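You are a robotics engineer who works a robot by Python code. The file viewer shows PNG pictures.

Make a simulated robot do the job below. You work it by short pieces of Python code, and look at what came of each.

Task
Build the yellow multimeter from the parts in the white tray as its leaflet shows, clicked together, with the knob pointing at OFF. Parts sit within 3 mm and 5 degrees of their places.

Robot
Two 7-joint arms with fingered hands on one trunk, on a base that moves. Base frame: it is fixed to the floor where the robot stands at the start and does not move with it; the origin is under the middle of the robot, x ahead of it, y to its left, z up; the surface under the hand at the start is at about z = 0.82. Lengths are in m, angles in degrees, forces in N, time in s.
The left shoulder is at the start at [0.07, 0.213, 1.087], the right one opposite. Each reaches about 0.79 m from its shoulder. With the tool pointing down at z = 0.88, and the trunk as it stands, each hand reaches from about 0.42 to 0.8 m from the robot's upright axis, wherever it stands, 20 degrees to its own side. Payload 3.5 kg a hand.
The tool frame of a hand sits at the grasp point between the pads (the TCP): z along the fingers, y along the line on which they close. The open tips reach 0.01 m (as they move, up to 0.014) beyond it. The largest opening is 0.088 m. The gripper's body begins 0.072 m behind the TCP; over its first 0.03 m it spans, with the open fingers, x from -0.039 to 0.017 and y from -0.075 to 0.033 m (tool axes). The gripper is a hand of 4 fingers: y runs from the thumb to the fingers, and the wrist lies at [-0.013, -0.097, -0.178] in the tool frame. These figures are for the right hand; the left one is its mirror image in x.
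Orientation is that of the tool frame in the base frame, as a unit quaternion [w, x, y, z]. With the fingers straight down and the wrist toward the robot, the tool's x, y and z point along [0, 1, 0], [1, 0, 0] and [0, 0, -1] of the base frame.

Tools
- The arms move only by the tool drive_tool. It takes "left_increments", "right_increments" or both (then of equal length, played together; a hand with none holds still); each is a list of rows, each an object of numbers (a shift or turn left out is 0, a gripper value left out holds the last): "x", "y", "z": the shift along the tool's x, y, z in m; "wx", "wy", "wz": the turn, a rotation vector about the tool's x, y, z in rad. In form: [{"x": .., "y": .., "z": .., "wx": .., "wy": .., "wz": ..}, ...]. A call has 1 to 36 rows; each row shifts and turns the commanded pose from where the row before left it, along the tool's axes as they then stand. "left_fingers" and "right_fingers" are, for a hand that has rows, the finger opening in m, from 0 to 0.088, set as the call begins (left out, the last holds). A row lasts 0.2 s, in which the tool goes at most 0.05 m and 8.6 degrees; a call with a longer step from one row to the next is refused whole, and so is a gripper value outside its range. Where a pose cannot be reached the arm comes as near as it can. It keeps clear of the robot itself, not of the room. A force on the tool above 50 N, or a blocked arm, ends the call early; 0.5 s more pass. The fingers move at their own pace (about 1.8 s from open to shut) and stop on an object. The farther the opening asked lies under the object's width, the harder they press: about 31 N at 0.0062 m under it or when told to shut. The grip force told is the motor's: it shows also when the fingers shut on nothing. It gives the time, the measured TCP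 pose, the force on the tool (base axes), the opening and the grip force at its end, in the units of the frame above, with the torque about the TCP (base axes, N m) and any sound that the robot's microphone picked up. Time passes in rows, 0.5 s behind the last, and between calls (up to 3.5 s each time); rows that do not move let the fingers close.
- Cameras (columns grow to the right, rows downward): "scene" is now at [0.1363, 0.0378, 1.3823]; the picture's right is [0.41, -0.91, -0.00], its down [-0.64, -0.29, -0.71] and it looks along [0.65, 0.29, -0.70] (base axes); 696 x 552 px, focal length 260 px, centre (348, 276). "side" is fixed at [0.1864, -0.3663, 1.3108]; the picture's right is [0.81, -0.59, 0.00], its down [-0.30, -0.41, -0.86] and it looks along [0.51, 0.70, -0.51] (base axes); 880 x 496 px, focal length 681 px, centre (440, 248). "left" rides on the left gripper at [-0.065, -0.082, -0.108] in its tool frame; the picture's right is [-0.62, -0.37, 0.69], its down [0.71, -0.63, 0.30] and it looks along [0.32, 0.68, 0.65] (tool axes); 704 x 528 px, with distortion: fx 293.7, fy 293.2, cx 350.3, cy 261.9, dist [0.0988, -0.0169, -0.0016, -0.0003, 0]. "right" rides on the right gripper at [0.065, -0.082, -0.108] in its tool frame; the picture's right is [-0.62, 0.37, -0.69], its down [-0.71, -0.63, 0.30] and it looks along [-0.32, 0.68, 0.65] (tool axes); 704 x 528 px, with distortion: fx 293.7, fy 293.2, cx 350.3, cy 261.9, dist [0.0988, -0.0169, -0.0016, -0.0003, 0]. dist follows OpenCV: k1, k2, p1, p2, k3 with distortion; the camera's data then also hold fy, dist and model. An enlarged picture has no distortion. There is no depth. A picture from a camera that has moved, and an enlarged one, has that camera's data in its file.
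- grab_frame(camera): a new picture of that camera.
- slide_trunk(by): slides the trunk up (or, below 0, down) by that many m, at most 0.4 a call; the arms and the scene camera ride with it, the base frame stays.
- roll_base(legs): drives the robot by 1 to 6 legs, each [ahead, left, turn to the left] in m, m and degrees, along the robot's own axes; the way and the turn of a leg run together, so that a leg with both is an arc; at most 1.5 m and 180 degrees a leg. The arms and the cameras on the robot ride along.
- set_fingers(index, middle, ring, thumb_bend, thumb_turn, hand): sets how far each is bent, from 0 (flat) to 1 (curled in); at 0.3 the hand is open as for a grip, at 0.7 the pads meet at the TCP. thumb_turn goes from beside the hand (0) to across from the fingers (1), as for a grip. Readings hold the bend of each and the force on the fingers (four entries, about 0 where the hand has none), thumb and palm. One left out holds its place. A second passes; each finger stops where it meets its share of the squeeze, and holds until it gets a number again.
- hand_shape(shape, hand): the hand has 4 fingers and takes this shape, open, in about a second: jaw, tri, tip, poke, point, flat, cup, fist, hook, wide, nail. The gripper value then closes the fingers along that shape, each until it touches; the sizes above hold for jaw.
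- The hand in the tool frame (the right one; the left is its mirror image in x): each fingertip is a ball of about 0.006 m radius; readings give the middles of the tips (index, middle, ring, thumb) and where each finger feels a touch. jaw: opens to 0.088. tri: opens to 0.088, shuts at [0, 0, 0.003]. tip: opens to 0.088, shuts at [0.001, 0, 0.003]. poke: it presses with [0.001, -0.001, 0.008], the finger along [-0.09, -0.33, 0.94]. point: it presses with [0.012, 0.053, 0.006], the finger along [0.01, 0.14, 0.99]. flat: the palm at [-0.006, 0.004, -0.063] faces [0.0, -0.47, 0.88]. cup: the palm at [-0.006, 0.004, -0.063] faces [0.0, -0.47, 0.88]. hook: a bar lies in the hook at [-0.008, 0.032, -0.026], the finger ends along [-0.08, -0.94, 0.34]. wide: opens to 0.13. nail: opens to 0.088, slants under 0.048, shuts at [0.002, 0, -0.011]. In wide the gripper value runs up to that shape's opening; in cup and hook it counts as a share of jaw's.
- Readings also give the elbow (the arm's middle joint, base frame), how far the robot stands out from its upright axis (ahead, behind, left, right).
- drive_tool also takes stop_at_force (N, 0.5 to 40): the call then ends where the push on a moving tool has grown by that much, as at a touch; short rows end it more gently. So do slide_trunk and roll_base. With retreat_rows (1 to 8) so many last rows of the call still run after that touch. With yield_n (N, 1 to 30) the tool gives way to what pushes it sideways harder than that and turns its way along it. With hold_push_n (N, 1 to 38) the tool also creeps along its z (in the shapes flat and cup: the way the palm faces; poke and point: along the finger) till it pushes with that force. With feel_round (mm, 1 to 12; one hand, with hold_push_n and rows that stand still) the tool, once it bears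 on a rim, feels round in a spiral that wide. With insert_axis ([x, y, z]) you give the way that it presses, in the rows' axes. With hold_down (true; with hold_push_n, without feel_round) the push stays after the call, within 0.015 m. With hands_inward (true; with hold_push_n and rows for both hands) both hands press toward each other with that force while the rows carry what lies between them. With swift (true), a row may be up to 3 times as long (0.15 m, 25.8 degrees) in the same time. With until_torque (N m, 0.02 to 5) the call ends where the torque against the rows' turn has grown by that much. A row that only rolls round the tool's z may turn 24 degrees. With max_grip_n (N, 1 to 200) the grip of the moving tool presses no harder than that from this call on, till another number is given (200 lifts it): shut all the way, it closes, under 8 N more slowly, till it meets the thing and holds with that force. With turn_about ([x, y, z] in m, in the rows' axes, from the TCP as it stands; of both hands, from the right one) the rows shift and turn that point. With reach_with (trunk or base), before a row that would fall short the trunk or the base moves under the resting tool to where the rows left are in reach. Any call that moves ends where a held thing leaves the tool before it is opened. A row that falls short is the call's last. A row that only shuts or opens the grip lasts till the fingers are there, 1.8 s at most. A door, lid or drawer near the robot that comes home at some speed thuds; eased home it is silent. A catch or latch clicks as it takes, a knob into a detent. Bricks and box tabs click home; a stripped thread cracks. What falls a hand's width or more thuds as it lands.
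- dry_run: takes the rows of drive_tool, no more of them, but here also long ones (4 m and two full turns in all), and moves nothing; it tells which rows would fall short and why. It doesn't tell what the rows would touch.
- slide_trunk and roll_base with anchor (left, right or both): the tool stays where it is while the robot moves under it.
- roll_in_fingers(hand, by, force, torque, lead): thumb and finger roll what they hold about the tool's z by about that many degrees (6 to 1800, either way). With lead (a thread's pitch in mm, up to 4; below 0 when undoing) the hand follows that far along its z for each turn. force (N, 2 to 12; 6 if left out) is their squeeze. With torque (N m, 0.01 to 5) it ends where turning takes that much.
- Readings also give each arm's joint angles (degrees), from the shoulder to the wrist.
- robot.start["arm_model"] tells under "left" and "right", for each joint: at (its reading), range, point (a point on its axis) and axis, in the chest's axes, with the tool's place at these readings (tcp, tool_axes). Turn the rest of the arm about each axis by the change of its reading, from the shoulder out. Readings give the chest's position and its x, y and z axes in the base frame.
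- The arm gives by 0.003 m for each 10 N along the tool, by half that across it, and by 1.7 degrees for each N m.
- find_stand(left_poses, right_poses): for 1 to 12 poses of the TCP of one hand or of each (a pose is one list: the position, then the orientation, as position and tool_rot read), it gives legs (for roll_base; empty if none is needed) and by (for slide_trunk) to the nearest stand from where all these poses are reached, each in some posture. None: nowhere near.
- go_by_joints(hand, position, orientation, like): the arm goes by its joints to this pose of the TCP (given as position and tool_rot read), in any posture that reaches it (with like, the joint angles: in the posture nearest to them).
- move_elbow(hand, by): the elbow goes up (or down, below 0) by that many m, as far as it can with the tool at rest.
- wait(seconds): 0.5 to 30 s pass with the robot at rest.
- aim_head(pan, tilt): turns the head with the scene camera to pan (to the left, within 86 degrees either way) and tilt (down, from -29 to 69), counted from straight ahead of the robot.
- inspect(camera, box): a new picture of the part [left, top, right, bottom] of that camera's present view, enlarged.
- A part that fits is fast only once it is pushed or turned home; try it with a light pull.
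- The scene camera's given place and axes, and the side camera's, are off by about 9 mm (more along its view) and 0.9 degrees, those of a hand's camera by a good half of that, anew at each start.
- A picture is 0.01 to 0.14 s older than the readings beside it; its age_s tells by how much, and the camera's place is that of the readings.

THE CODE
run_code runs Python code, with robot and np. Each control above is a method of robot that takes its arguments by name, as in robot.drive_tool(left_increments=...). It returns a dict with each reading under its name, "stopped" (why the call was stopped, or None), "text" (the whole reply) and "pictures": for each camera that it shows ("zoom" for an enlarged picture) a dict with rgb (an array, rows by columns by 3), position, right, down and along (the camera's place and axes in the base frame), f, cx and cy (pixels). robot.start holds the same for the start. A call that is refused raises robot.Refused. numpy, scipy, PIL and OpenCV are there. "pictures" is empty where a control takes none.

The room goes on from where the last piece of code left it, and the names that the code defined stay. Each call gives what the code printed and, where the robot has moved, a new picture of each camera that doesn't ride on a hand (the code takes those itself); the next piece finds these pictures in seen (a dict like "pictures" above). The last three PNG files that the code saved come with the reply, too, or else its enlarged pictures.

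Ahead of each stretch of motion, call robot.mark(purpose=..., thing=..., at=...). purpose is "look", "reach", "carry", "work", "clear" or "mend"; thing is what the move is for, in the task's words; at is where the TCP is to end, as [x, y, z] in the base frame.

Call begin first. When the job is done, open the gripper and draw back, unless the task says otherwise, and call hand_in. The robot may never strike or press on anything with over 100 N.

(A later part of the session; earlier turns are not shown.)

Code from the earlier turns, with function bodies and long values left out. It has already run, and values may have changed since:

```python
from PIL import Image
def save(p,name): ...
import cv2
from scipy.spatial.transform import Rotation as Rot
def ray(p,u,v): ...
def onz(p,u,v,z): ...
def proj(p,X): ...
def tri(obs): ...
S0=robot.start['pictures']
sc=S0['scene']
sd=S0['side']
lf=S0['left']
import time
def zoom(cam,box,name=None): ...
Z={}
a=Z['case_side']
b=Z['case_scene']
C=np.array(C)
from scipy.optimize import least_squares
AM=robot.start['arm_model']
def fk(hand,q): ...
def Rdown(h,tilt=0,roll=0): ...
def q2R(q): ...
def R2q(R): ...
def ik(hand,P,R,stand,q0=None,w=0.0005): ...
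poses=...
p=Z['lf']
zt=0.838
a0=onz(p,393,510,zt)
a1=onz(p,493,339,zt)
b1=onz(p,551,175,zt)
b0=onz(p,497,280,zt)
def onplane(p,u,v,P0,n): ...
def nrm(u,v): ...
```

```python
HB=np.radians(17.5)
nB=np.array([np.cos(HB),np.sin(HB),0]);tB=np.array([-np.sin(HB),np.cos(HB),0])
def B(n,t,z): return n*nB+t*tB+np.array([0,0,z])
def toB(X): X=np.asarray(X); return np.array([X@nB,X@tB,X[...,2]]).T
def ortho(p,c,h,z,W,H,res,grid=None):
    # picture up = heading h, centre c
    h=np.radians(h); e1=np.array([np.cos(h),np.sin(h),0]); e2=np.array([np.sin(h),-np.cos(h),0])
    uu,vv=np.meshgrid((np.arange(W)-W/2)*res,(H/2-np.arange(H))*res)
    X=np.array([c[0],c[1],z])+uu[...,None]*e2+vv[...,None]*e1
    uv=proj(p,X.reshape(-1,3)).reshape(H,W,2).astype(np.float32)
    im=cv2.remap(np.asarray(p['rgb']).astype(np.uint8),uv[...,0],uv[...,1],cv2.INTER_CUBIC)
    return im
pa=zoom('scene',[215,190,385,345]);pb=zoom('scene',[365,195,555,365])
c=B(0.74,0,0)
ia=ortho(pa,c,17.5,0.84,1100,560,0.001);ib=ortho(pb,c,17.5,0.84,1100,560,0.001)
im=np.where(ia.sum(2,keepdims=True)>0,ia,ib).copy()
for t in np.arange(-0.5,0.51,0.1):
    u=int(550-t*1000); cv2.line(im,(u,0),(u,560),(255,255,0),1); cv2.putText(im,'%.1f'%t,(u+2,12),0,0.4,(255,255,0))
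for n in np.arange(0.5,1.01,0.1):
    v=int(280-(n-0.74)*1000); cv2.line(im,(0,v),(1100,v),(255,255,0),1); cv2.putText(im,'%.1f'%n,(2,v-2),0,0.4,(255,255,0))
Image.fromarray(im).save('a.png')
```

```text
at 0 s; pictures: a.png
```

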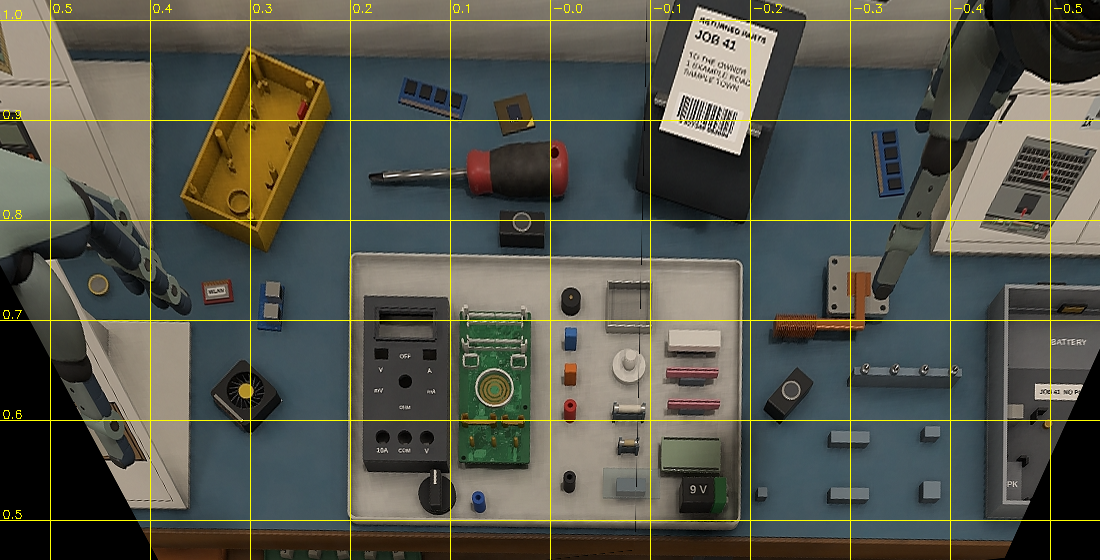

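```python
print('leg foot',toB(onz(sc,398,427,0)), 'shelf',toB(tri([(sc,236,358),(sd,204,386)])[0]),tri([(sc,236,358),(sd,204,386)])[1],toB(tri([(sc,299,365),(sd,305,450)])[0]))
def standB(n,t,h,z): 
    p=B(n,t,0); return (p[0],p[1],h+17.5,z)
PS={'bat':(0.52,-0.15,0.855,0),'bl':(0.67,-0.143,0.855,0),'lens':(0.53,-0.08,0.855,0),'bj':(0.535,-0.02,0.855,0),'blue':(0.515,0.072,0.855,30),'knob':(0.525,0.113,0.855,30),'pcb':(0.63,0.055,0.85,90),'cov':(0.63,0.145,0.85,90),'case0':(0.857,0.287,0.85,66),'case1':(0.845,0.245,0.9,90),'far':(0.915,0.245,0.87,0),'farhi':(0.915,0.245,0.92,0),'near':(0.79,0.265,0.87,0)}
rg=np.array(AM['right']['range'])
def evalstand(st,verbose=False):
    worst=99;tot=0
    for k,(n,t,z,h) in PS.items():
        q,e,pts=ik('right',B(n,t,z),Rdown(h+17.5),st,w=0.002)
        m=np.minimum(q-rg[:,0],rg[:,1]-q); m[3]=min(q[3]-20,144-q[3])
        mm=m.min()-e*3000; worst=min(worst,mm)
        if verbose: print(k,np.round(q),round(e,4),'elbow',toB(pts[3]).round(2))
    return worst
res=[]
t0=time.time()
for n in (0.18,0.24,0.30):
  for t in (0.25,0.35,0.45):
    for h in (-15,0,15,30):
      for z in (1.09,1.22):
        res.append((round(evalstand(standB(n,t,h,z)),1),n,t,h,z))
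res.sort(reverse=True);print(res[:15],time.time()-t0)
evalstand(standB(*res[0][1:]),True)
```

```text
leg foot [ 0.5384 -0.1993  0.    ] shelf [0.5434 0.4445 0.5201] [0.0033, 0.0033] [0.5581 0.2208 0.4935]
[(np.float64(13.0), 0.24, 0.45, 0, 1.22), (np.float64(11.5), 0.3, 0.45, -15, 1.22), (np.float64(7.8), 0.3, 0.45, 0, 1.22), (np.float64(6.4), 0.18, 0.45, 15, 1.22), (np.float64(5.1), 0.18, 0.35, 15, 1.22), (np.float64(3.3), 0.18, 0.35, 30, 1.22), (np.float64(2.3), 0.24, 0.45, 15, 1.22), (np.float64(2.3), 0.24, 0.35, 0, 1.22), (np.float64(1.3), 0.3, 0.45, 15, 1.22), (np.float64(1.3), 0.3, 0.35, -15, 1.22), (np.float64(-0.1), 0.24, 0.45, 0, 1.09), (np.float64(-0.1), 0.18, 0.25, 15, 1.22), (np.float64(-10.2), 0.24, 0.35, 15, 1.22), (np.float64(-19.3), 0.3, 0.45, -15, 1.09), (np.float64(-21.1), 0.24, 0.25, 0, 1.22)] 267.35323905944824
bat [ 54. 107.  76.  90.   4. -16. -95.] 0.0 elbow [ 0.25 -0.05  1.25]
bl [ 98.  84.  46.  72.  17. -15. -90.] 0.0 elbow [ 0.36 -0.06  1.21]
lens [ 58. 110.  75. 106.   7.  -2. -95.] 0.0 elbow [ 0.24 -0.05  1.25]
bj [ 61. 110.  72. 118.   8.  10. -95.] 0.0 elbow [ 0.24 -0.05  1.25]
blue [  61.  108.   72.  126.   12.    1. -117.] 0.0 elbow [ 0.24 -0.05  1.24]
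knob [  71.  105.   64.  131.   15.   10. -114.] 0.0 elbow [ 0.25 -0.06  1.22]
pcb [ 110.   41.  -18.   80.  -43.  -45. -109.] 0.0 elbow [0.52 0.03 1.27]
cov [ 113.   30.  -17.   95.  -41.  -31. -109.] 0.0 elbow [0.55 0.08 1.29]
case0 [ 91.  18.  28.  50. -10. -37. -78.] 0.0 elbow [0.59 0.16 1.2 ]
case1 [ 90.  20.  28.  36. -18. -65. -91.] 0.0 elbow [0.59 0.15 1.2 ]
far [ 91.  21.  53.  56.  32.   6. -46.] 0.0 elbow [0.59 0.15 1.21]
farhi [ 99.  22.  50.  62.  35.   3. -42.] 0.0 elbow [0.59 0.15 1.25]
near [101.  32.  46.  98.  34.  29. -30.] 0.0 elbow [0.57 0.1  1.25]
at 0 s; pictures: none, as the robot has not moved
```

```python
import pickle
LIB={}
def tiles(cam,box,nx,ny,key,ov=6):
    l,t,r,b=box; out=[]
    for j in range(ny):
        for i in range(nx):
            bb=[l+(r-l)*i/nx-ov,t+(b-t)*j/ny-ov,l+(r-l)*(i+1)/nx+ov,t+(b-t)*(j+1)/ny+ov]
            W,H={'scene':(696,552),'side':(880,496)}.get(cam,(704,528))
            bb=[max(0,bb[0]),max(0,bb[1]),min(W,bb[2]),min(H,bb[3])]
            out.append(zoom(cam,bb))
    LIB[key]=out; return out
tiles('right',[0,0,360,400],2,3,'right0')
tiles('left',[340,0,690,300],2,2,'left0')
tiles('scene',[255,205,455,345],2,2,'scene0')
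tiles('side',[250,130,720,430],3,3,'side0')
print({a:b for a,b in LIB['right0'][0].items() if a!='rgb'})
pickle.dump(LIB,open('lib.pkl','wb'))
def rod(a,th):
    K=np.array([[0,-a[2],a[1]],[a[2],0,-a[0]],[-a[1],a[0],0]]); return np.eye(3)+np.sin(th)*K+(1-np.cos(th))*K@K
AX={h:[np.array(a)/np.linalg.norm(a) for a in AM[h]['axis']] for h in AM};PT={h:np.array(AM[h]['point']) for h in AM}
def fk(hand,q):
    m=AM[hand]; R=np.eye(3); t=np.zeros(3); pts=[]
    for i in range(7):
        p=PT[hand][i]; pts.append(R@p+t)
        Ri=rod(AX[hand][i],np.radians(q[i]-m['at'][i])); t=R@(p-Ri@p)+t; R=R@Ri
    return R@np.array(m['tcp'])+t, R@np.array(m['tool_axes']).T, np.array(pts)
def rows_between(P0,R0,P1,R1,n):
    out=[];Pp,Rp=np.array(P0),R0
    rv=Rot.from_matrix(R0.T@R1).as_rotvec()
    for i in range(1,n+1):
        P=np.array(P0)+(np.array(P1)-P0)*i/n; R=R0@Rot.from_rotvec(rv*i/n).as_matrix()
        d=Rp.T@(P-Pp); w=Rot.from_matrix(Rp.T@R).as_rotvec()
        out.append(dict(zip(['x','y','z','wx','wy','wz'],map(float,np.r_[d,w]))));Pp,Rp=P,R
    return out
def emul(st,order):
    x,y,h,zc=st; Rb=Rot.from_euler('z',h,degrees=True).as_matrix(); o=np.array([x,y,zc-1.086])
    P0=np.array(robot.start['right_position']);R0=q2R(robot.start['right_tool_rot']);rows=[]
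    for k in order:
        n,t,z,hh=PS[k]; P=Rb.T@(B(n,t,z)-o); R=Rb.T@Rdown(hh+17.5)
        rows+=rows_between(P0,R0,P,R,1);P0,R0=P,R
    return robot.dry_run(right_increments=rows)['text']
for s in [(0.26,0.43,-5,1.22),(0.26,0.40,0,1.22)]:
    print(s,evalstand(standB(*s)))
    print(emul(standB(*s),['case0','case1','bl','near','bat','far','pcb','case1']))
    print(emul(standB(*s),['farhi','lens','far','blue','near','knob','case1','cov','case1']))
```

```text
{'position': array([0.479 , 0.0282, 1.1814]), 'right': array([ 0.3706, -0.6177,  0.6936]), 'down': array([-0.6291, -0.7163, -0.3018]), 'along': array([ 0.6832, -0.3245, -0.6541]), 'f': 1175.5, 'cx': 1291.7, 'cy': 969.3, 'age_s': 0.044}
(0.26, 0.43, -5, 1.22) 9.614039230092496
every row is in reach
right fingertips at the last pose, as now bent (base frame): [[0.588, -0.086, 0.764], [0.602, -0.084, 0.763], [0.616, -0.082, 0.766], [0.602, -0.184, 0.765]]
every row is in reach
right fingertips at the last pose, as now bent (base frame): [[0.588, -0.086, 0.764], [0.602, -0.084, 0.763], [0.616, -0.083, 0.766], [0.602, -0.184, 0.765]]
(0.26, 0.4, 0, 1.22) 4.6178387464612864
every row is in reach
right fingertips at the last pose, as now bent (base frame): [[0.579, -0.107, 0.764], [0.593, -0.106, 0.763], [0.607, -0.106, 0.766], [0.584, -0.206, 0.765]]
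every row is in reach
right fingertips at the last pose, as now bent (base frame): [[0.579, -0.107, 0.764], [0.593, -0.106, 0.763], [0.607, -0.106, 0.766], [0.584, -0.206, 0.765]]
at 0 s; pictures: scene, side, 044_zoom.png, 045_zoom.png, 046_zoom.png
```

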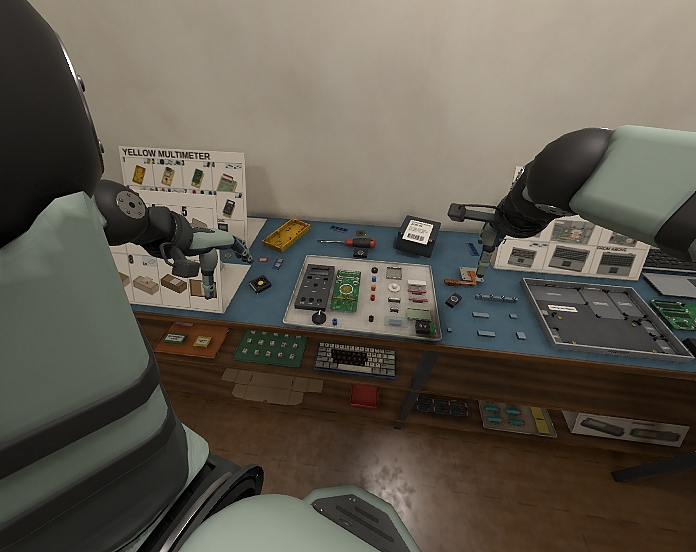

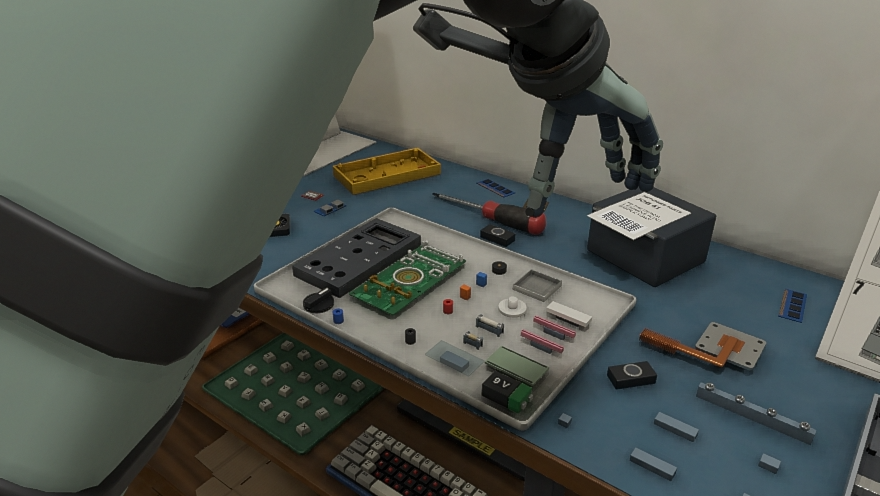

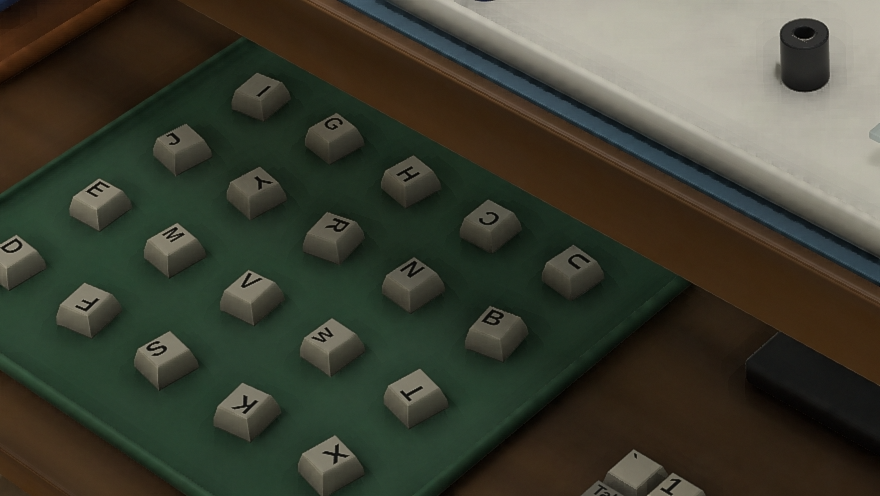

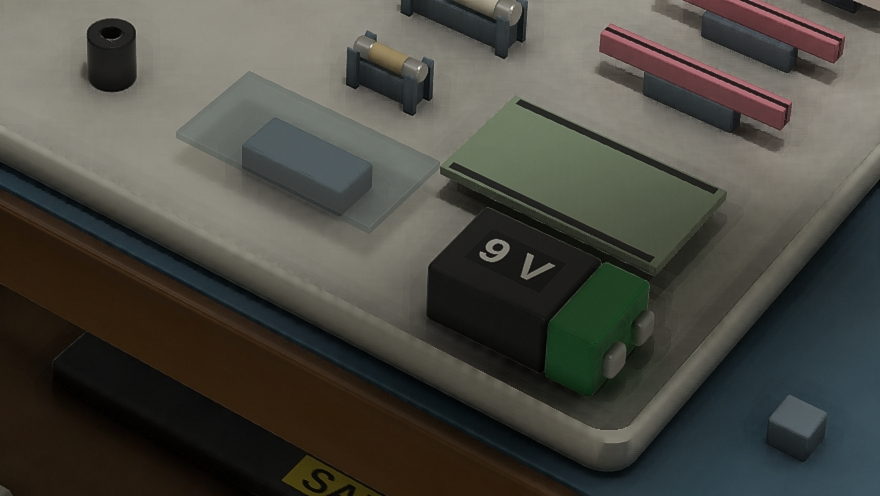

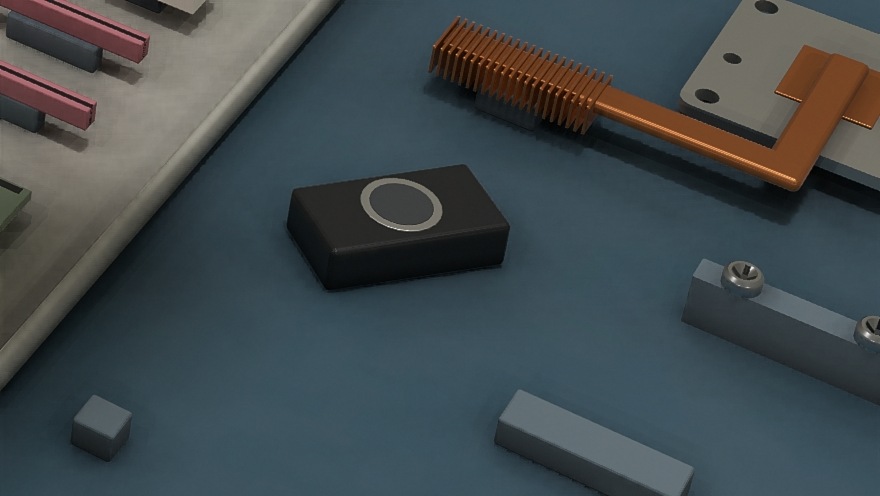

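```python
def brief(r,hand='right'):
    print('stopped:',r.get('stopped'),'| pos',r[hand+'_position'],'B',toB(r[hand+'_position']).round(4),'rot',r[hand+'_tool_rot'],'F',r[hand+'_contact_force'],'T',r[hand+'_wrist_torque'],'w',r[hand+'_grip_width'],'gf',r[hand+'_gripper_force'],'ff',r[hand+'_finger forces'])
st=standB(0.25,0.44,-3,1.22)
robot.mark(purpose='reach',thing='yellow case',at=[0.731,0.532,0.86])
r=robot.slide_trunk(by=0.14); print(r['chest position'],r['left_position'],r['right_position'])
th=np.radians(st[2]); d=np.array(st[:2])-np.array(r['robot x, y, heading'][:2])
c,s=np.cos(-th/2),np.sin(-th/2); d=np.array([[c,-s],[s,c]])@d*(th/2)/np.sin(th/2)
print(st,d)
r=robot.roll_base(legs=[[float(d[0]),float(d[1]),float(st[2])]]); print(r['text'])
r=robot.aim_head(pan=-25,tilt=55); LAST=r
Image.new('RGB',(8,8)).save('x.png')
```

```text
[0.0043, 0.0016, 1.2274] [0.3425, 0.3684, 1.1903] [0.5606, -0.0387, 1.2128]
(np.float64(0.10611868590517656), np.float64(0.4948119082052881), 14.5, 1.22) [0.1713 0.4802]
clock: 5.9
left_position: [0.3514, 0.9407, 1.1906]
left_tool_rot: [0.0, 0.614, 0.789, -0.001]
left_contact_force: [0.8, 0.5, -0.6]
left_wrist_torque: [0.04, 0.0, -0.01]
left_grip_width: 0.0876
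left_gripper_force: 0.0
left_shape: jaw
left_bend: [0.3, 0.3, 0.3, 0.3, 0.97]
left_finger forces: [0.0, 0.0, 0.0, 0.0, 0.0, 0.0]
left_fingertips: [[-0.0052, 0.0493, 0.0024], [0.0097, 0.0504, 0.003], [0.0223, 0.0497, -0.0003], [-0.0002, -0.05, 0.0013]]
left_joint angles: [169.0, -12.5, -68.4, 133.6, -53.5, -22.2, -30.4]
left_elbow: [0.1991, 0.6994, 1.5153]
right_position: [0.6635, 0.5993, 1.2123]
right_tool_rot: [0.0, 0.614, 0.789, -0.003]
right_contact_force: [-0.7, -1.2, -1.2]
right_wrist_torque: [0.0, 0.04, 0.01]
right_grip_width: 0.0875
right_gripper_force: 0.1
right_shape: jaw
right_bend: [0.3, 0.3, 0.3, 0.3, 0.97]
right_finger forces: [0.0, 0.0, 0.0, 0.0, 0.1, 0.0]
right_fingertips: [[0.0051, 0.0499, 0.0018], [-0.0089, 0.0506, 0.0027], [-0.0229, 0.0504, -0.0004], [0.0007, -0.0498, 0.0008]]
right_joint angles: [145.3, 4.4, 51.1, 85.4, 54.0, -21.0, -8.6]
right_elbow: [0.4077, 0.3534, 1.459]
trunk travel left (down, up): [-0.79, 0.05]
robot x, y, heading: [0.1146, 0.4959, 14.1]
stands out: [0.626, 0.265, 0.432, 0.28]
chest position: [0.113, 0.4992, 1.2261]
chest axes: [[0.9689, 0.2473, -0.0029], [-0.2473, 0.9689, -0.0016], [0.0024, 0.0022, 1.0]]
head pan, tilt: [24.0, 44.6]
at 7 s; pictures: scene, side, x.png
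```

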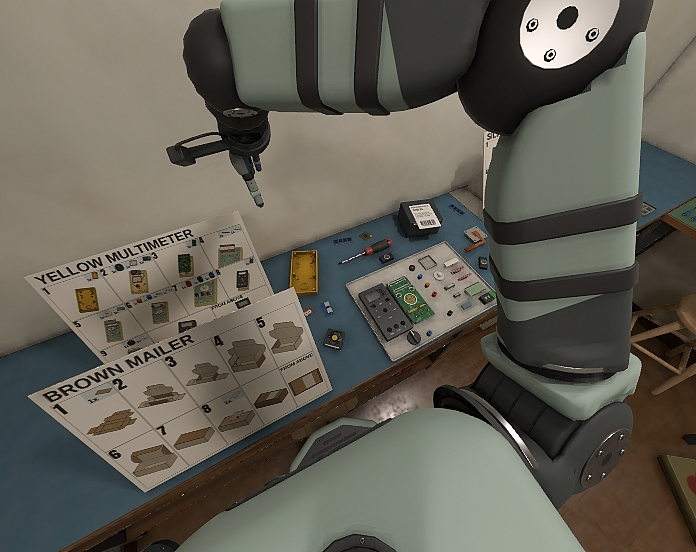

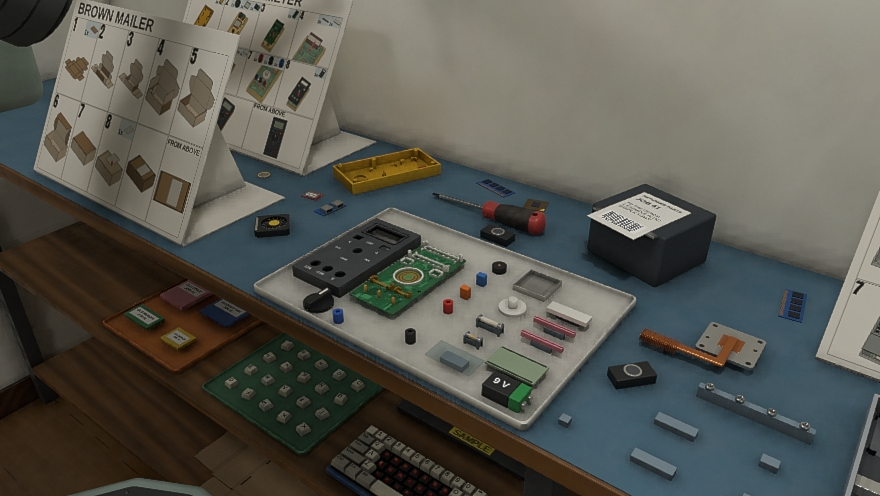

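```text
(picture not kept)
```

```python
zoom('scene',[68,300,146,362],'a.png')
zoom('scene',[128,280,196,334],'b.png')
zoom('scene',[175,265,240,317],'c.png');
```

```text
at 7 s; pictures: a.png, b.png, c.png
```

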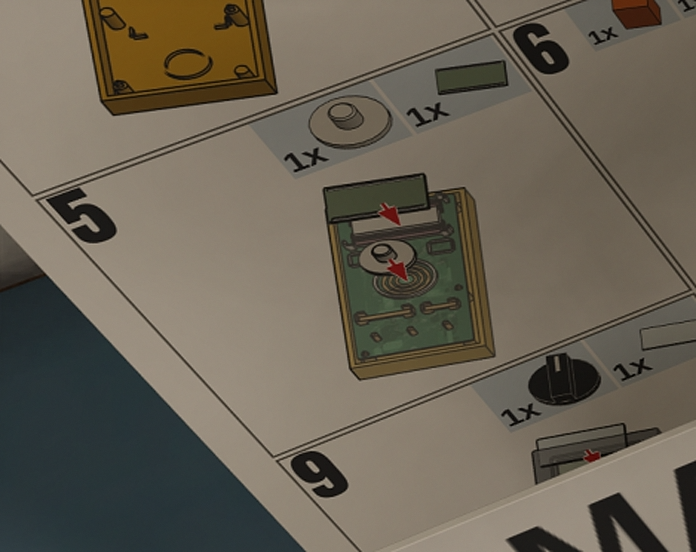

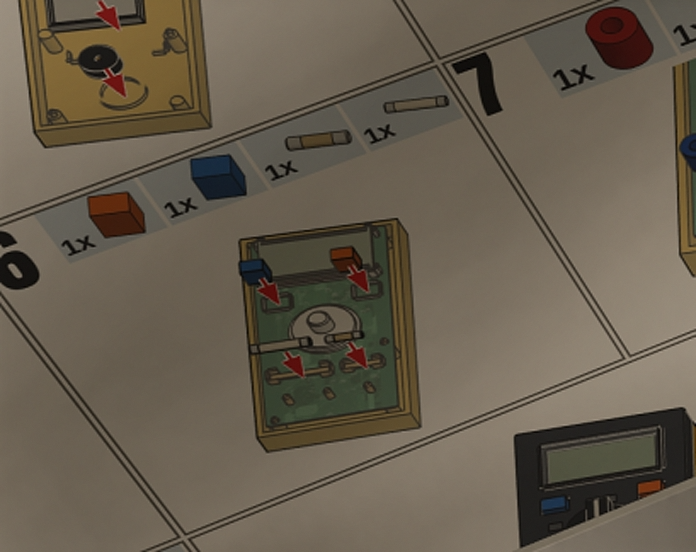

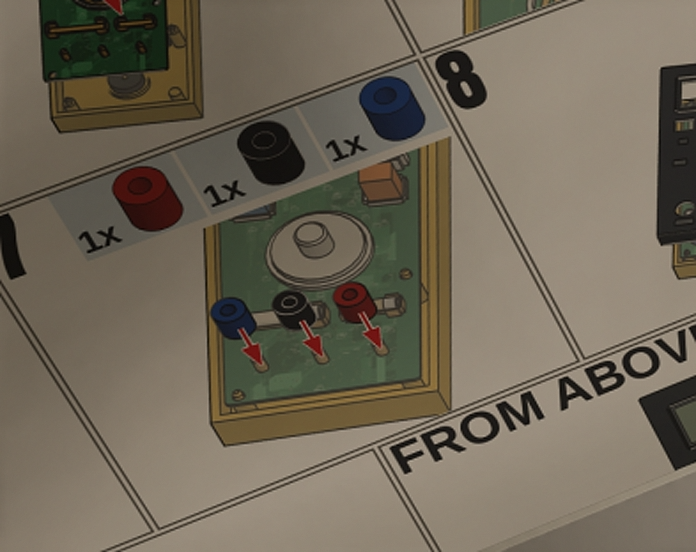

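```python
zoom('side',[195,75,345,170],'a.png')
r=robot.grab_frame(camera='left'); save(r['pictures']['left'],'b.png')
r=robot.grab_frame(camera='right'); save(r['pictures']['right'],'c.png')
```

```text
at 7 s; pictures: a.png, b.png, c.png
```

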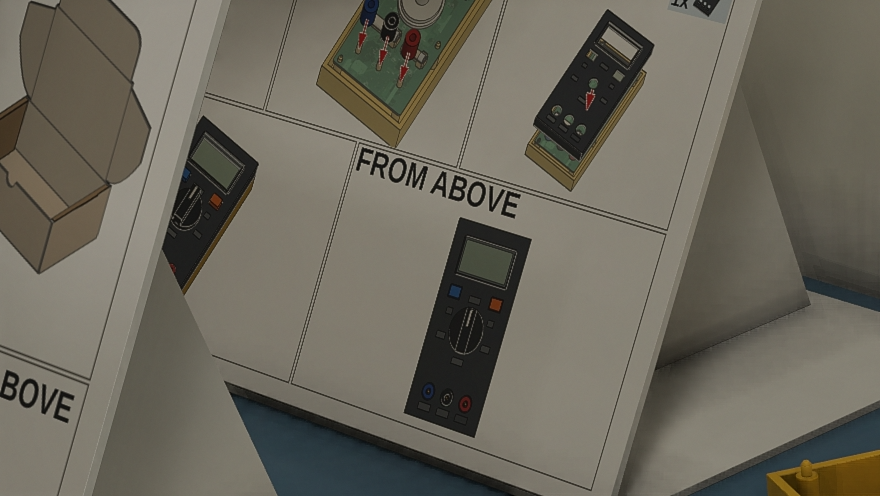

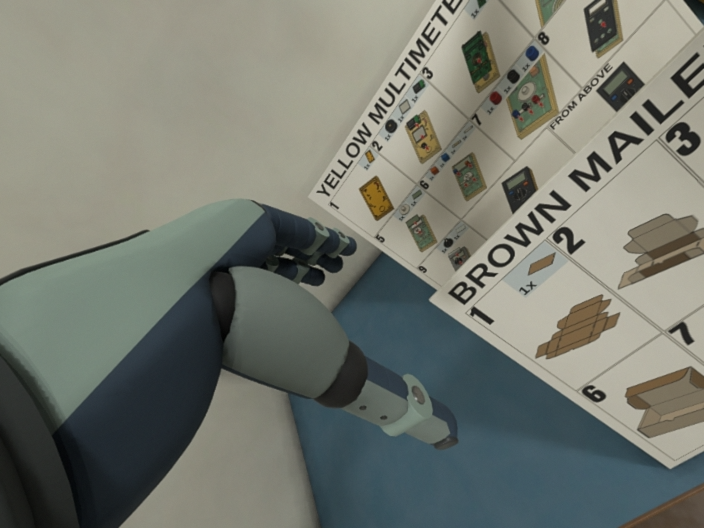

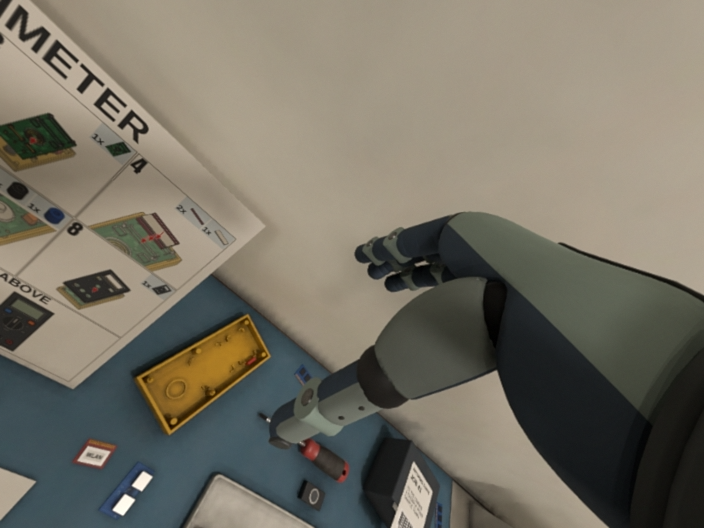

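```python
zoom('left',[370,85,470,175],'a.png')
zoom('right',[75,175,245,290],'b.png')
Z['case_r1']=zoom('right',[115,300,295,440],'c.png')
```

```text
at 7 s; pictures: a.png, b.png, c.png
```

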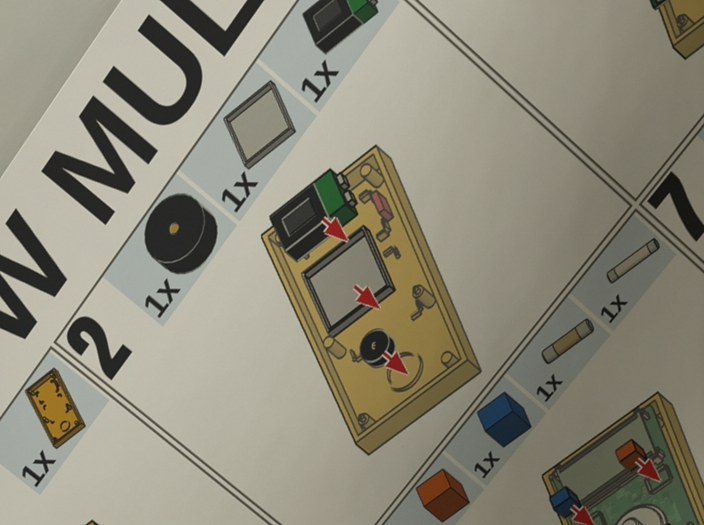

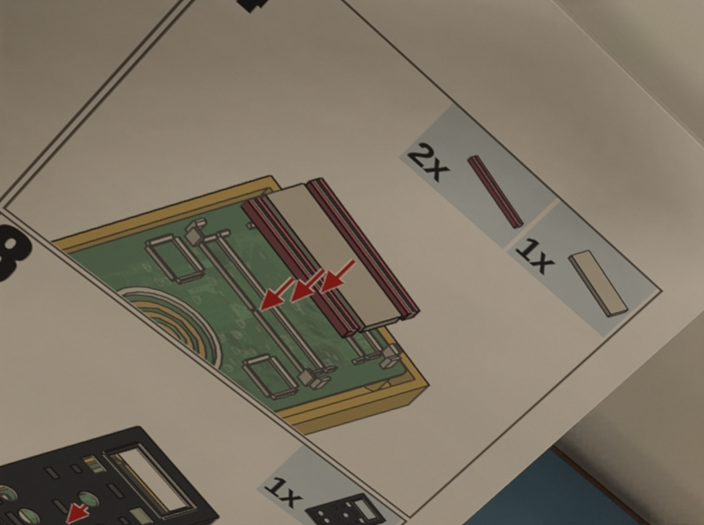

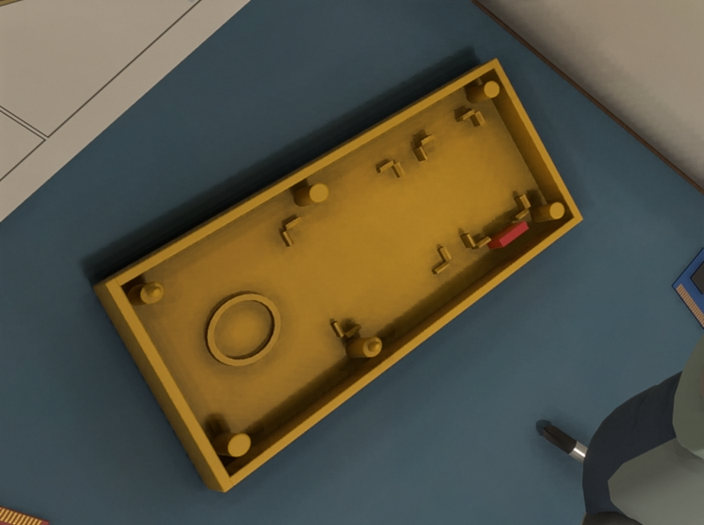

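```python
tiles('right',[40,290,440,528],3,2,'right1')
tiles('scene',[270,220,510,375],3,2,'scene1')
tiles('side',[240,130,720,430],3,3,'side1')
pickle.dump(LIB,open('lib.pkl','wb'))
def tool(r,hand='right'): return np.array(r[hand+'_position']),q2R(r[hand+'_tool_rot'])
def drawball(im,p,X,rad,col=(255,0,0)):
    o=np.array(p['position']);d=X-o;L=np.linalg.norm(d);d/=L
    a=np.cross(d,[0,0,1.]);a/=np.linalg.norm(a);b=np.cross(d,a)
    th=np.linspace(0,2*np.pi,40); uv=proj(p,X+rad*(np.cos(th)[:,None]*a+np.sin(th)[:,None]*b))
    cv2.polylines(im,[np.round(uv*16).astype(np.int32)],True,col,1,cv2.LINE_AA,4)
def gam(im,g=0.6): return (255*(np.asarray(im)/255.)**g).astype(np.uint8)
P,R=tool(LAST)
for nm,box in (('a.png',[340,215,440,295]),('b.png',[250,380,350,460])):
    p=zoom('right',box); im=gam(p['rgb']).copy(); Z['tip'+nm]=p
    for t in LAST['right_fingertips']: drawball(im,p,P+R@np.array(t),0.006)
    Image.fromarray(im).save(nm)
Rc=np.stack([p['right'],p['down'],p['along']],1)
print(R.T@(p['position']-P),R.T@Rc)
P0,R0=tool(robot.start);p0=S0['right'];print(R0.T@(p0['position']-P0),R0.T@np.stack([p0['right'],p0['down'],p0['along']],1))
print(LAST['right_position'],LAST['right_tool_rot'],repr(p['position']),p['position'].tolist())
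Z['hand_sc']=zoom('scene',[160,100,300,215],'c.png')
```

```text
[ 0.0635 -0.0817 -0.1073] [[-0.6198 -0.7149 -0.3234]
 [ 0.369  -0.6293  0.6839]
 [-0.6926  0.3046  0.6539]]
[ 0.0659 -0.0829 -0.1072] [[-0.6177 -0.7163 -0.3245]
 [ 0.3686 -0.6282  0.685 ]
 [-0.6946  0.3036  0.6522]]
[0.664, 0.5992, 1.2128] [0.0, 0.614, 0.789, -0.001] array([0.5693, 0.6408, 1.3202]) [0.5693, 0.6408, 1.3202]
at 7 s; pictures: a.png, b.png, c.png
```

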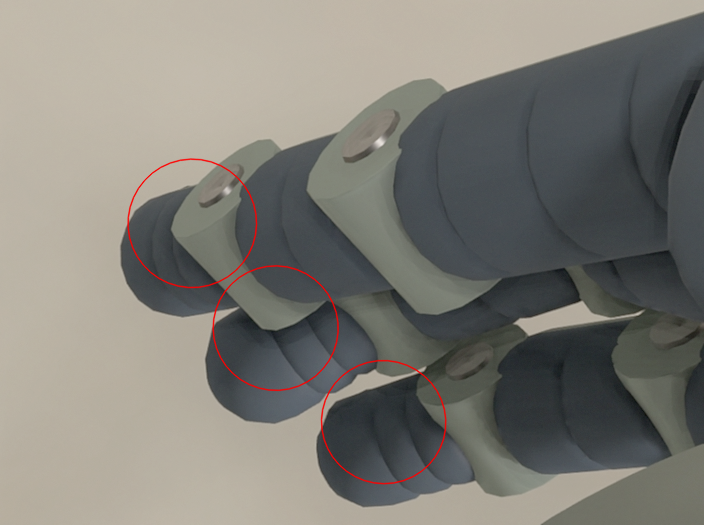

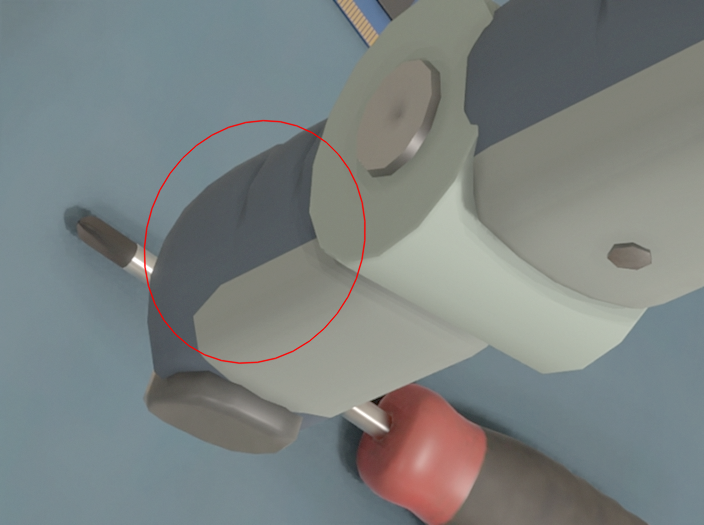

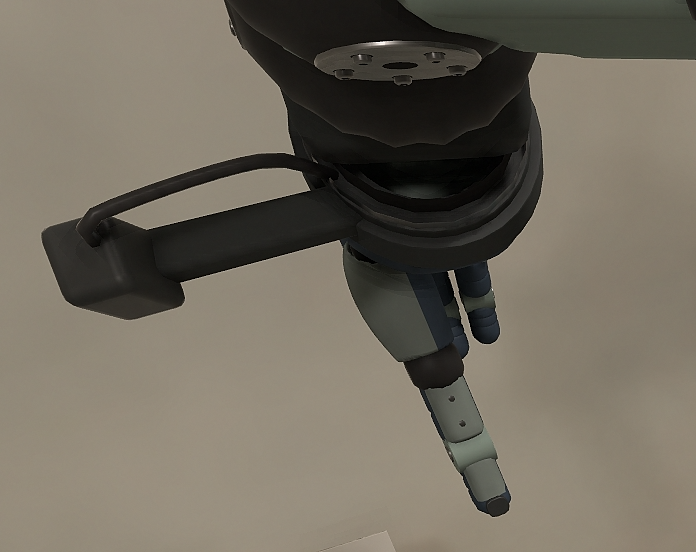

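```python
def done(): Image.new('RGB',(8,8)).save('x.png')
def besttile(ts,X):
    best=None
    for p in ts:
        if (X-p['position'])@p['along']<0.01: continue
        u,v=proj(p,X)[0]; H,W=p['rgb'].shape[:2]; m=min(u,W-u,v,H-v)
        if best is None or m>best[0]: best=(m,p)
    return best
def mosaic(ts,c,h,z,W,H,res):
    out=np.zeros((H,W,3),np.uint8)
    for p in ts:
        im=ortho(p,c,h,z,W,H,res); m=cv2.erode((im.sum(2)>0).astype(np.uint8),np.ones((5,5),np.uint8))>0
        out[m]=im[m]
    return out
c=B(0.73,0.04,0)
ims=[gam(mosaic(LIB[k],c,17.5,0.85,640,480,0.001),0.7) for k in ['right0','left0','right1','scene1']]
Image.fromarray(np.vstack([np.hstack(ims[:2]),np.hstack(ims[2:])])).save('a.png')
```

```text
at 7 s; pictures: a.png
```

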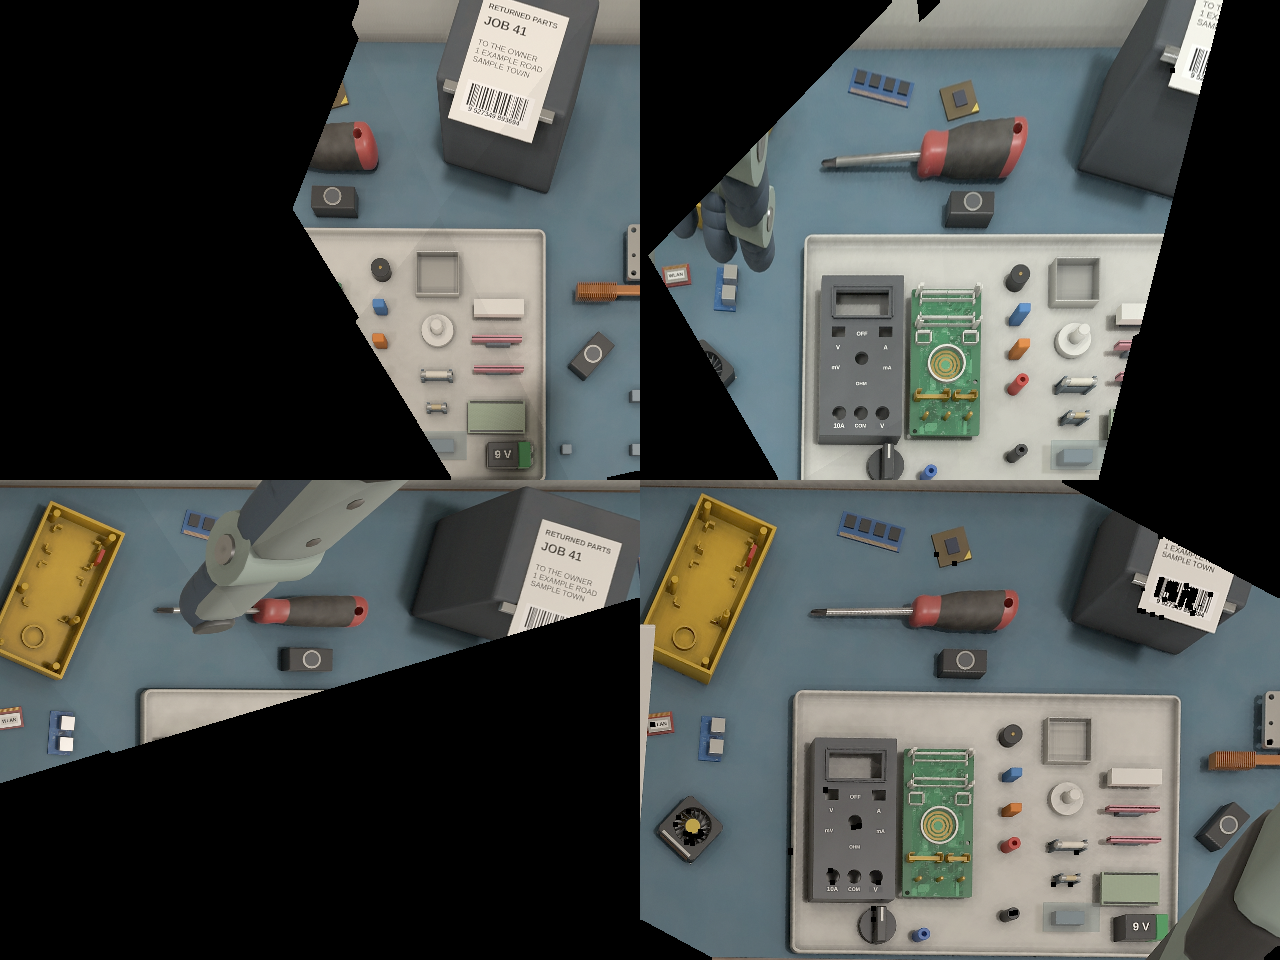

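```python
CAL={k:np.zeros(6) for k in ['right','left','scene','side']}
def corr(p,cam,c=None):
    c=CAL[cam] if c is None else c
    raw=p.get('raw',p)
    Rc=np.stack([raw['right'],raw['down'],raw['along']],1); U,_,Vt=np.linalg.svd(Rc); Rc=U@Vt
    th=np.linalg.norm(c[3:]); R2=Rc@(rod(c[3:]/th,th) if th>0 else np.eye(3))
    q=dict(raw); q['raw']=raw; q['cam']=cam; q['position']=np.array(raw['position'])+Rc@c[:3]; q['right'],q['down'],q['along']=R2.T
    return q
def camof(k): return ''.join(ch for ch in k.split('_')[0] if not ch.isdigit())
def o2w(c,h,W,H,res,u,v,z):
    h=np.radians(h); return np.array([c[0],c[1],z])+(u-W/2)*res*np.array([np.sin(h),-np.cos(h),0])+(H/2-v)*res*np.array([np.cos(h),np.sin(h),0])
FE={}
for n,(u,v,rad) in dict(sp1=(325,180,.009),sp2=(589,345,.011),wlan=(19,243,.009),fan=(52,347,.009),off=(215,317,.009),com=(214,409,.009),mA=(241,351,.007),mV=(189,351,.007),ring=(299,345,.012),v9=(499,446,.009),cpu=(312,66,.012),buz=(372,254,.007),ram=(231,50,.012),red=(374,362,.005),blu=(283,453,.005),job=(560,45,.015),bar=(540,112,.015)).items():
    X=o2w(c,17.5,640,480,0.001,u,v,0.85)
    o=LIB['scene1'][0]['position']; z={'job':0.9,'bar':0.9,'wlan':0.84,'cpu':0.84,'ram':0.84,'ring':0.845}.get(n,0.85)
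    FE[n]={'X':o+(X-o)*(z-o[2])/(X[2]-o[2]),'rad':rad,'obs':{}}
del FE['job']
def gray(im): return cv2.GaussianBlur(cv2.cvtColor(gam(im,0.7),cv2.COLOR_RGB2GRAY).astype(np.float32),(0,0),1.0)
def match(name,ref,keys,search=0.02,res=0.0002,thr=0.75):
    f=FE[name];X=f['X'];n=int(f['rad']/res);m=int(search/res)
    pr=besttile([corr(p,camof(ref)) for p in LIB[ref]],X)[1]
    if ref in f['obs']:
        p_,u,v=f['obs'][ref]; Xr=onz(corr(p_,camof(ref)),u,v,X[2])
    else:
        Xr=X; f['obs'][ref]=(pr['raw'],*proj(pr,X)[0])
    T=gray(mosaic([corr(p,camof(ref)) for p in LIB[ref]]+[pr],Xr,17.5,X[2],2*n,2*n,res));out={}
    for k in keys:
        if k==ref: continue
        ts=[corr(p,camof(k)) for p in LIB[k]]; b=besttile(ts,X)
        if b is None or b[0]<5: continue
        I=gray(mosaic(ts+[b[1]],X,17.5,X[2],2*(n+m),2*(n+m),res))
        S=cv2.matchTemplate(I,T,cv2.TM_CCOEFF_NORMED); _,sm,_,(u,v)=cv2.minMaxLoc(S)
        out[k]=round(sm,2)
        if sm<thr or not(0<u<2*m and 0<v<2*m): f['obs'].pop(k,None); continue
        du=(S[v,u-1]-S[v,u+1])/(2*(S[v,u-1]-2*sm+S[v,u+1])); dv=(S[v-1,u]-S[v+1,u])/(2*(S[v-1,u]-2*sm+S[v+1,u]))
        Y=o2w(X,17.5,2*m,2*m,res,u+du,v+dv,X[2]); p=besttile(ts,Y)[1]
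        f['obs'][k]=(p['raw'],*proj(p,Y)[0])
    return out
keys=['right0','left0','scene0','side0','right1','scene1','side1']
for n in FE: print(n,match(n,'scene1',keys))
PRI={'right':np.r_[[.003]*3,[.005]*3],'left':np.r_[[.003]*3,[.005]*3],'scene':np.r_[.005,.005,.008,[.009]*3],'side':np.r_[.005,.005,.008,[.009]*3]}
EXTRA=[]
def BA(verbose=True,sig=0.0003):
    names=[n for n in FE if len(FE[n]['obs'])>=2]; cams=list(CAL)
    x0=np.r_[np.concatenate([CAL[k] for k in cams]),np.concatenate([FE[n]['X'] for n in names])]
    def f(x,det=False):
        C={k:x[6*i:6*i+6] for i,k in enumerate(cams)};res=[C[k]/PRI[k] for k in cams];D=[]
        for j,n in enumerate(names):
            X=x[24+3*j:27+3*j]
            for k,(p,u,v) in FE[n]['obs'].items():
                q=corr(p,camof(k),C[camof(k)]); L=(X-q['position'])@q['along']
                e=(proj(q,X)[0]-[u,v])*L/q['f']; res.append(e/(sig*(1 if L<0.35 else 1.5))); D.append((n,k,np.linalg.norm(e)))
        for ex in EXTRA: res.append(ex(C,{n:x[24+3*j:27+3*j] for j,n in enumerate(names)}))
        return D if det else np.concatenate(res)
    s=least_squares(f,x0,loss='soft_l1',f_scale=2,x_scale=0.001)
    cov=np.linalg.inv(s.jac.T@s.jac); sd_=np.sqrt(np.diag(cov))
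    for i,k in enumerate(cams):
        CAL[k]=s.x[6*i:6*i+6]
        if verbose: print(k,(CAL[k][:3]*1000).round(1),np.degrees(CAL[k][3:]).round(2),'+-',(sd_[6*i:6*i+3]*1000).round(1),np.degrees(sd_[6*i+3:6*i+6]).round(2))
    for j,n in enumerate(names): FE[n]['X']=s.x[24+3*j:27+3*j]
    D=f(s.x,True)
    if verbose:
        print('rms mm',1000*np.sqrt(np.mean([d[2]**2 for d in D])),'big',[(a,b,round(c_*1000,1)) for a,b,c_ in D if c_>0.0008])
        print({n:toB(FE[n]['X']).round(4).tolist() for n in names}, 'sd',(sd_[24:27]*1000).round(1))
BA();done()
```

```text
sp1 {'right0': 0.92, 'left0': 0.63, 'scene0': 0.96, 'side0': 0.9, 'right1': 0.95, 'side1': 0.88}
sp2 {'right0': 0.92, 'scene0': 0.91, 'side0': 0.85, 'side1': 0.85}
wlan {'left0': 0.98, 'scene0': 0.85, 'side0': 0.83, 'right1': 0.77, 'side1': 0.83}
fan {'scene0': 0.96, 'side0': 0.48, 'side1': 0.91}
off {'left0': 0.95, 'scene0': 0.96, 'side0': 0.95, 'side1': 0.96}
com {'left0': 0.88, 'scene0': 0.72, 'side0': 0.87, 'side1': 0.92}
mA {'left0': 0.97, 'scene0': 0.96, 'side0': 0.96, 'side1': 0.96}
mV {'left0': 0.96, 'scene0': 0.96, 'side0': 0.94, 'side1': 0.94}
ring {'left0': 0.84, 'scene0': 0.77, 'side0': 0.59, 'side1': 0.59}
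v9 {'right0': 0.96, 'scene0': 0.97, 'side0': 0.96, 'side1': 0.96}
cpu {'left0': 0.56, 'scene0': 0.82, 'side0': 0.49, 'right1': 0.46, 'side1': 0.72}
buz {'right0': 0.86, 'left0': 0.93, 'scene0': 0.94, 'side0': 0.83, 'side1': 0.82}
ram {'left0': 0.54, 'scene0': 0.94, 'side0': 0.86, 'right1': 0.52, 'side1': 0.86}
red {'left0': 0.96, 'scene0': 0.96, 'side0': 0.87, 'side1': 0.87}
blu {'left0': 0.94, 'scene0': 0.89, 'side0': 0.74, 'side1': 0.72}
bar {'right0': 0.9, 'left0': 0.17, 'scene0': 0.91, 'side0': 0.71, 'right1': 0.98, 'side1': 0.71}
right [ 6.2 -3.2  0.2] [ 0.01 -0.06  0.26] +- [3.  1.2 1.9] [0.12 0.21 0.08]
left [-9.7  5.4 14.7] [ 0.16  0.13 -0.19] +- [2.3 2.  2.5] [0.17 0.24 0.18]
scene [ -7.7  -0.1 -10.5] [-0.24  0.22 -0.17] +- [1.9 2.6 2.5] [0.16 0.13 0.1 ]
side [ 0.5  7.4 -0.6] [ 0.22 -0.16 -0.25] +- [1.8 3.4 2.7] [0.2  0.11 0.14]
rms mm 3.724989812862045 big [('sp1', 'scene1', np.float64(1.0)), ('sp1', 'scene0', np.float64(1.3)), ('sp1', 'right1', np.float64(1.6)), ('wlan', 'left0', np.float64(25.0)), ('wlan', 'scene0', np.float64(1.0)), ('off', 'left0', np.float64(1.5)), ('mV', 'left0', np.float64(1.4)), ('ram', 'scene0', np.float64(12.9)), ('blu', 'scene1', np.float64(0.9)), ('bar', 'scene1', np.float64(13.0)), ('bar', 'right0', np.float64(0.9)), ('bar', 'scene0', np.float64(2.0))]
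{'sp1': [0.7964, 0.0336, 0.8381], 'sp2': [0.6276, -0.2416, 0.8374], 'wlan': [0.7353, 0.3468, 0.83], 'fan': [0.6254, 0.313, 0.8353], 'off': [0.6523, 0.148, 0.8454], 'com': [0.5595, 0.1485, 0.8443], 'mA': [0.6182, 0.1214, 0.8449], 'mV': [0.6178, 0.1744, 0.8452], 'ring': [0.627, 0.0587, 0.8381], 'v9': [0.5222, -0.1434, 0.8442], 'cpu': [0.9223, 0.04, 0.8261], 'buz': [0.7202, -0.0166, 0.8381], 'ram': [0.9365, 0.1266, 0.8298], 'red': [0.6086, -0.0162, 0.8419], 'blu': [0.5157, 0.0771, 0.842], 'bar': [0.8043, -0.1323, 0.9138]} sd [0.6 1.1 3. ]
at 7 s; pictures: x.png
```

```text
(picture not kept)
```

```python
for n,k in [('wlan','left0'),('ram','scene0')]: FE[n]['obs'].pop(k)
FE['bar']['obs'].pop('scene1')
BA(False)
for it in range(2):
    for n in FE:
        ref='right0' if n=='bar' else 'scene1'
        o=match(n,ref,keys,search=0.004,thr=0.8)
        if it: print(n,o)
    BA(it==1)
done()
```

```text
sp1 {'right0': 0.96, 'left0': 0.97, 'scene0': 0.97, 'side0': 0.93, 'right1': 0.96, 'side1': 0.92}
sp2 {'right0': 0.95, 'scene0': 0.92, 'side0': 0.88, 'side1': 0.88}
wlan {'left0': 0.82, 'scene0': 0.85, 'side0': 0.84, 'right1': 0.78, 'side1': 0.83}
fan {'scene0': 0.96, 'side0': 0.35, 'side1': 0.92}
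off {'left0': 0.96, 'scene0': 0.96, 'side0': 0.97, 'side1': 0.97}
com {'left0': 0.88, 'scene0': 0.71, 'side0': 0.89, 'side1': 0.92}
mA {'left0': 0.97, 'scene0': 0.95, 'side0': 0.97, 'side1': 0.97}
mV {'left0': 0.95, 'scene0': 0.97, 'side0': 0.97, 'side1': 0.97}
ring {'left0': 0.89, 'scene0': 0.81, 'side0': 0.67, 'side1': 0.66}
v9 {'right0': 0.96, 'scene0': 0.97, 'side0': 0.97, 'side1': 0.97}
cpu {'left0': 0.93, 'scene0': 0.81, 'side0': -0.04, 'right1': 0.03, 'side1': 0.71}
buz {'right0': 0.94, 'left0': 0.95, 'scene0': 0.95, 'side0': 0.88, 'side1': 0.88}
ram {'left0': 0.93, 'scene0': 0.94, 'side0': 0.86, 'right1': 0.52, 'side1': 0.86}
red {'left0': 0.96, 'scene0': 0.96, 'side0': 0.87, 'side1': 0.86}
blu {'left0': 0.95, 'scene0': 0.9, 'side0': 0.73, 'side1': 0.71}
bar {'scene0': 0.83, 'side0': 0.29, 'scene1': 0.47, 'side1': 0.29}
right [3.7 0.5 1.2] [0.12 0.13 0.34] +- [2.4 1.6 1.7] [0.13 0.21 0.08]
left [-6.1  2.4  4.4] [-0.72 -0.46  0.26] +- [1.9 1.7 2.2] [0.13 0.17 0.13]
scene [ -7.2   5.7 -12.4] [-0.09  0.18 -0.42] +- [1.9 2.4 2.6] [0.15 0.13 0.09]
side [-2.   2.7 -7.8] [-0.32 -0.04 -0.26] +- [1.9 3.  2.9] [0.17 0.12 0.13]
rms mm 0.35850770859746645 big [('bar', 'scene0', np.float64(2.8))]
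{'sp1': [0.7956, 0.0327, 0.8342], 'sp2': [0.627, -0.2437, 0.8339], 'wlan': [0.7337, 0.348, 0.8242], 'fan': [0.6228, 0.3138, 0.8308], 'off': [0.6506, 0.1485, 0.8413], 'com': [0.5567, 0.1488, 0.841], 'mA': [0.6161, 0.1215, 0.8412], 'mV': [0.6158, 0.1749, 0.8412], 'ring': [0.6252, 0.0584, 0.8343], 'v9': [0.5203, -0.1446, 0.8414], 'cpu': [0.9221, 0.0408, 0.8229], 'buz': [0.7199, -0.0171, 0.8337], 'ram': [0.9378, 0.1262, 0.8231], 'red': [0.6065, -0.0169, 0.8387], 'blu': [0.5125, 0.0761, 0.8382], 'bar': [0.8024, -0.1337, 0.9112]} sd [0.7 0.9 2.5]
at 7 s; pictures: x.png
```

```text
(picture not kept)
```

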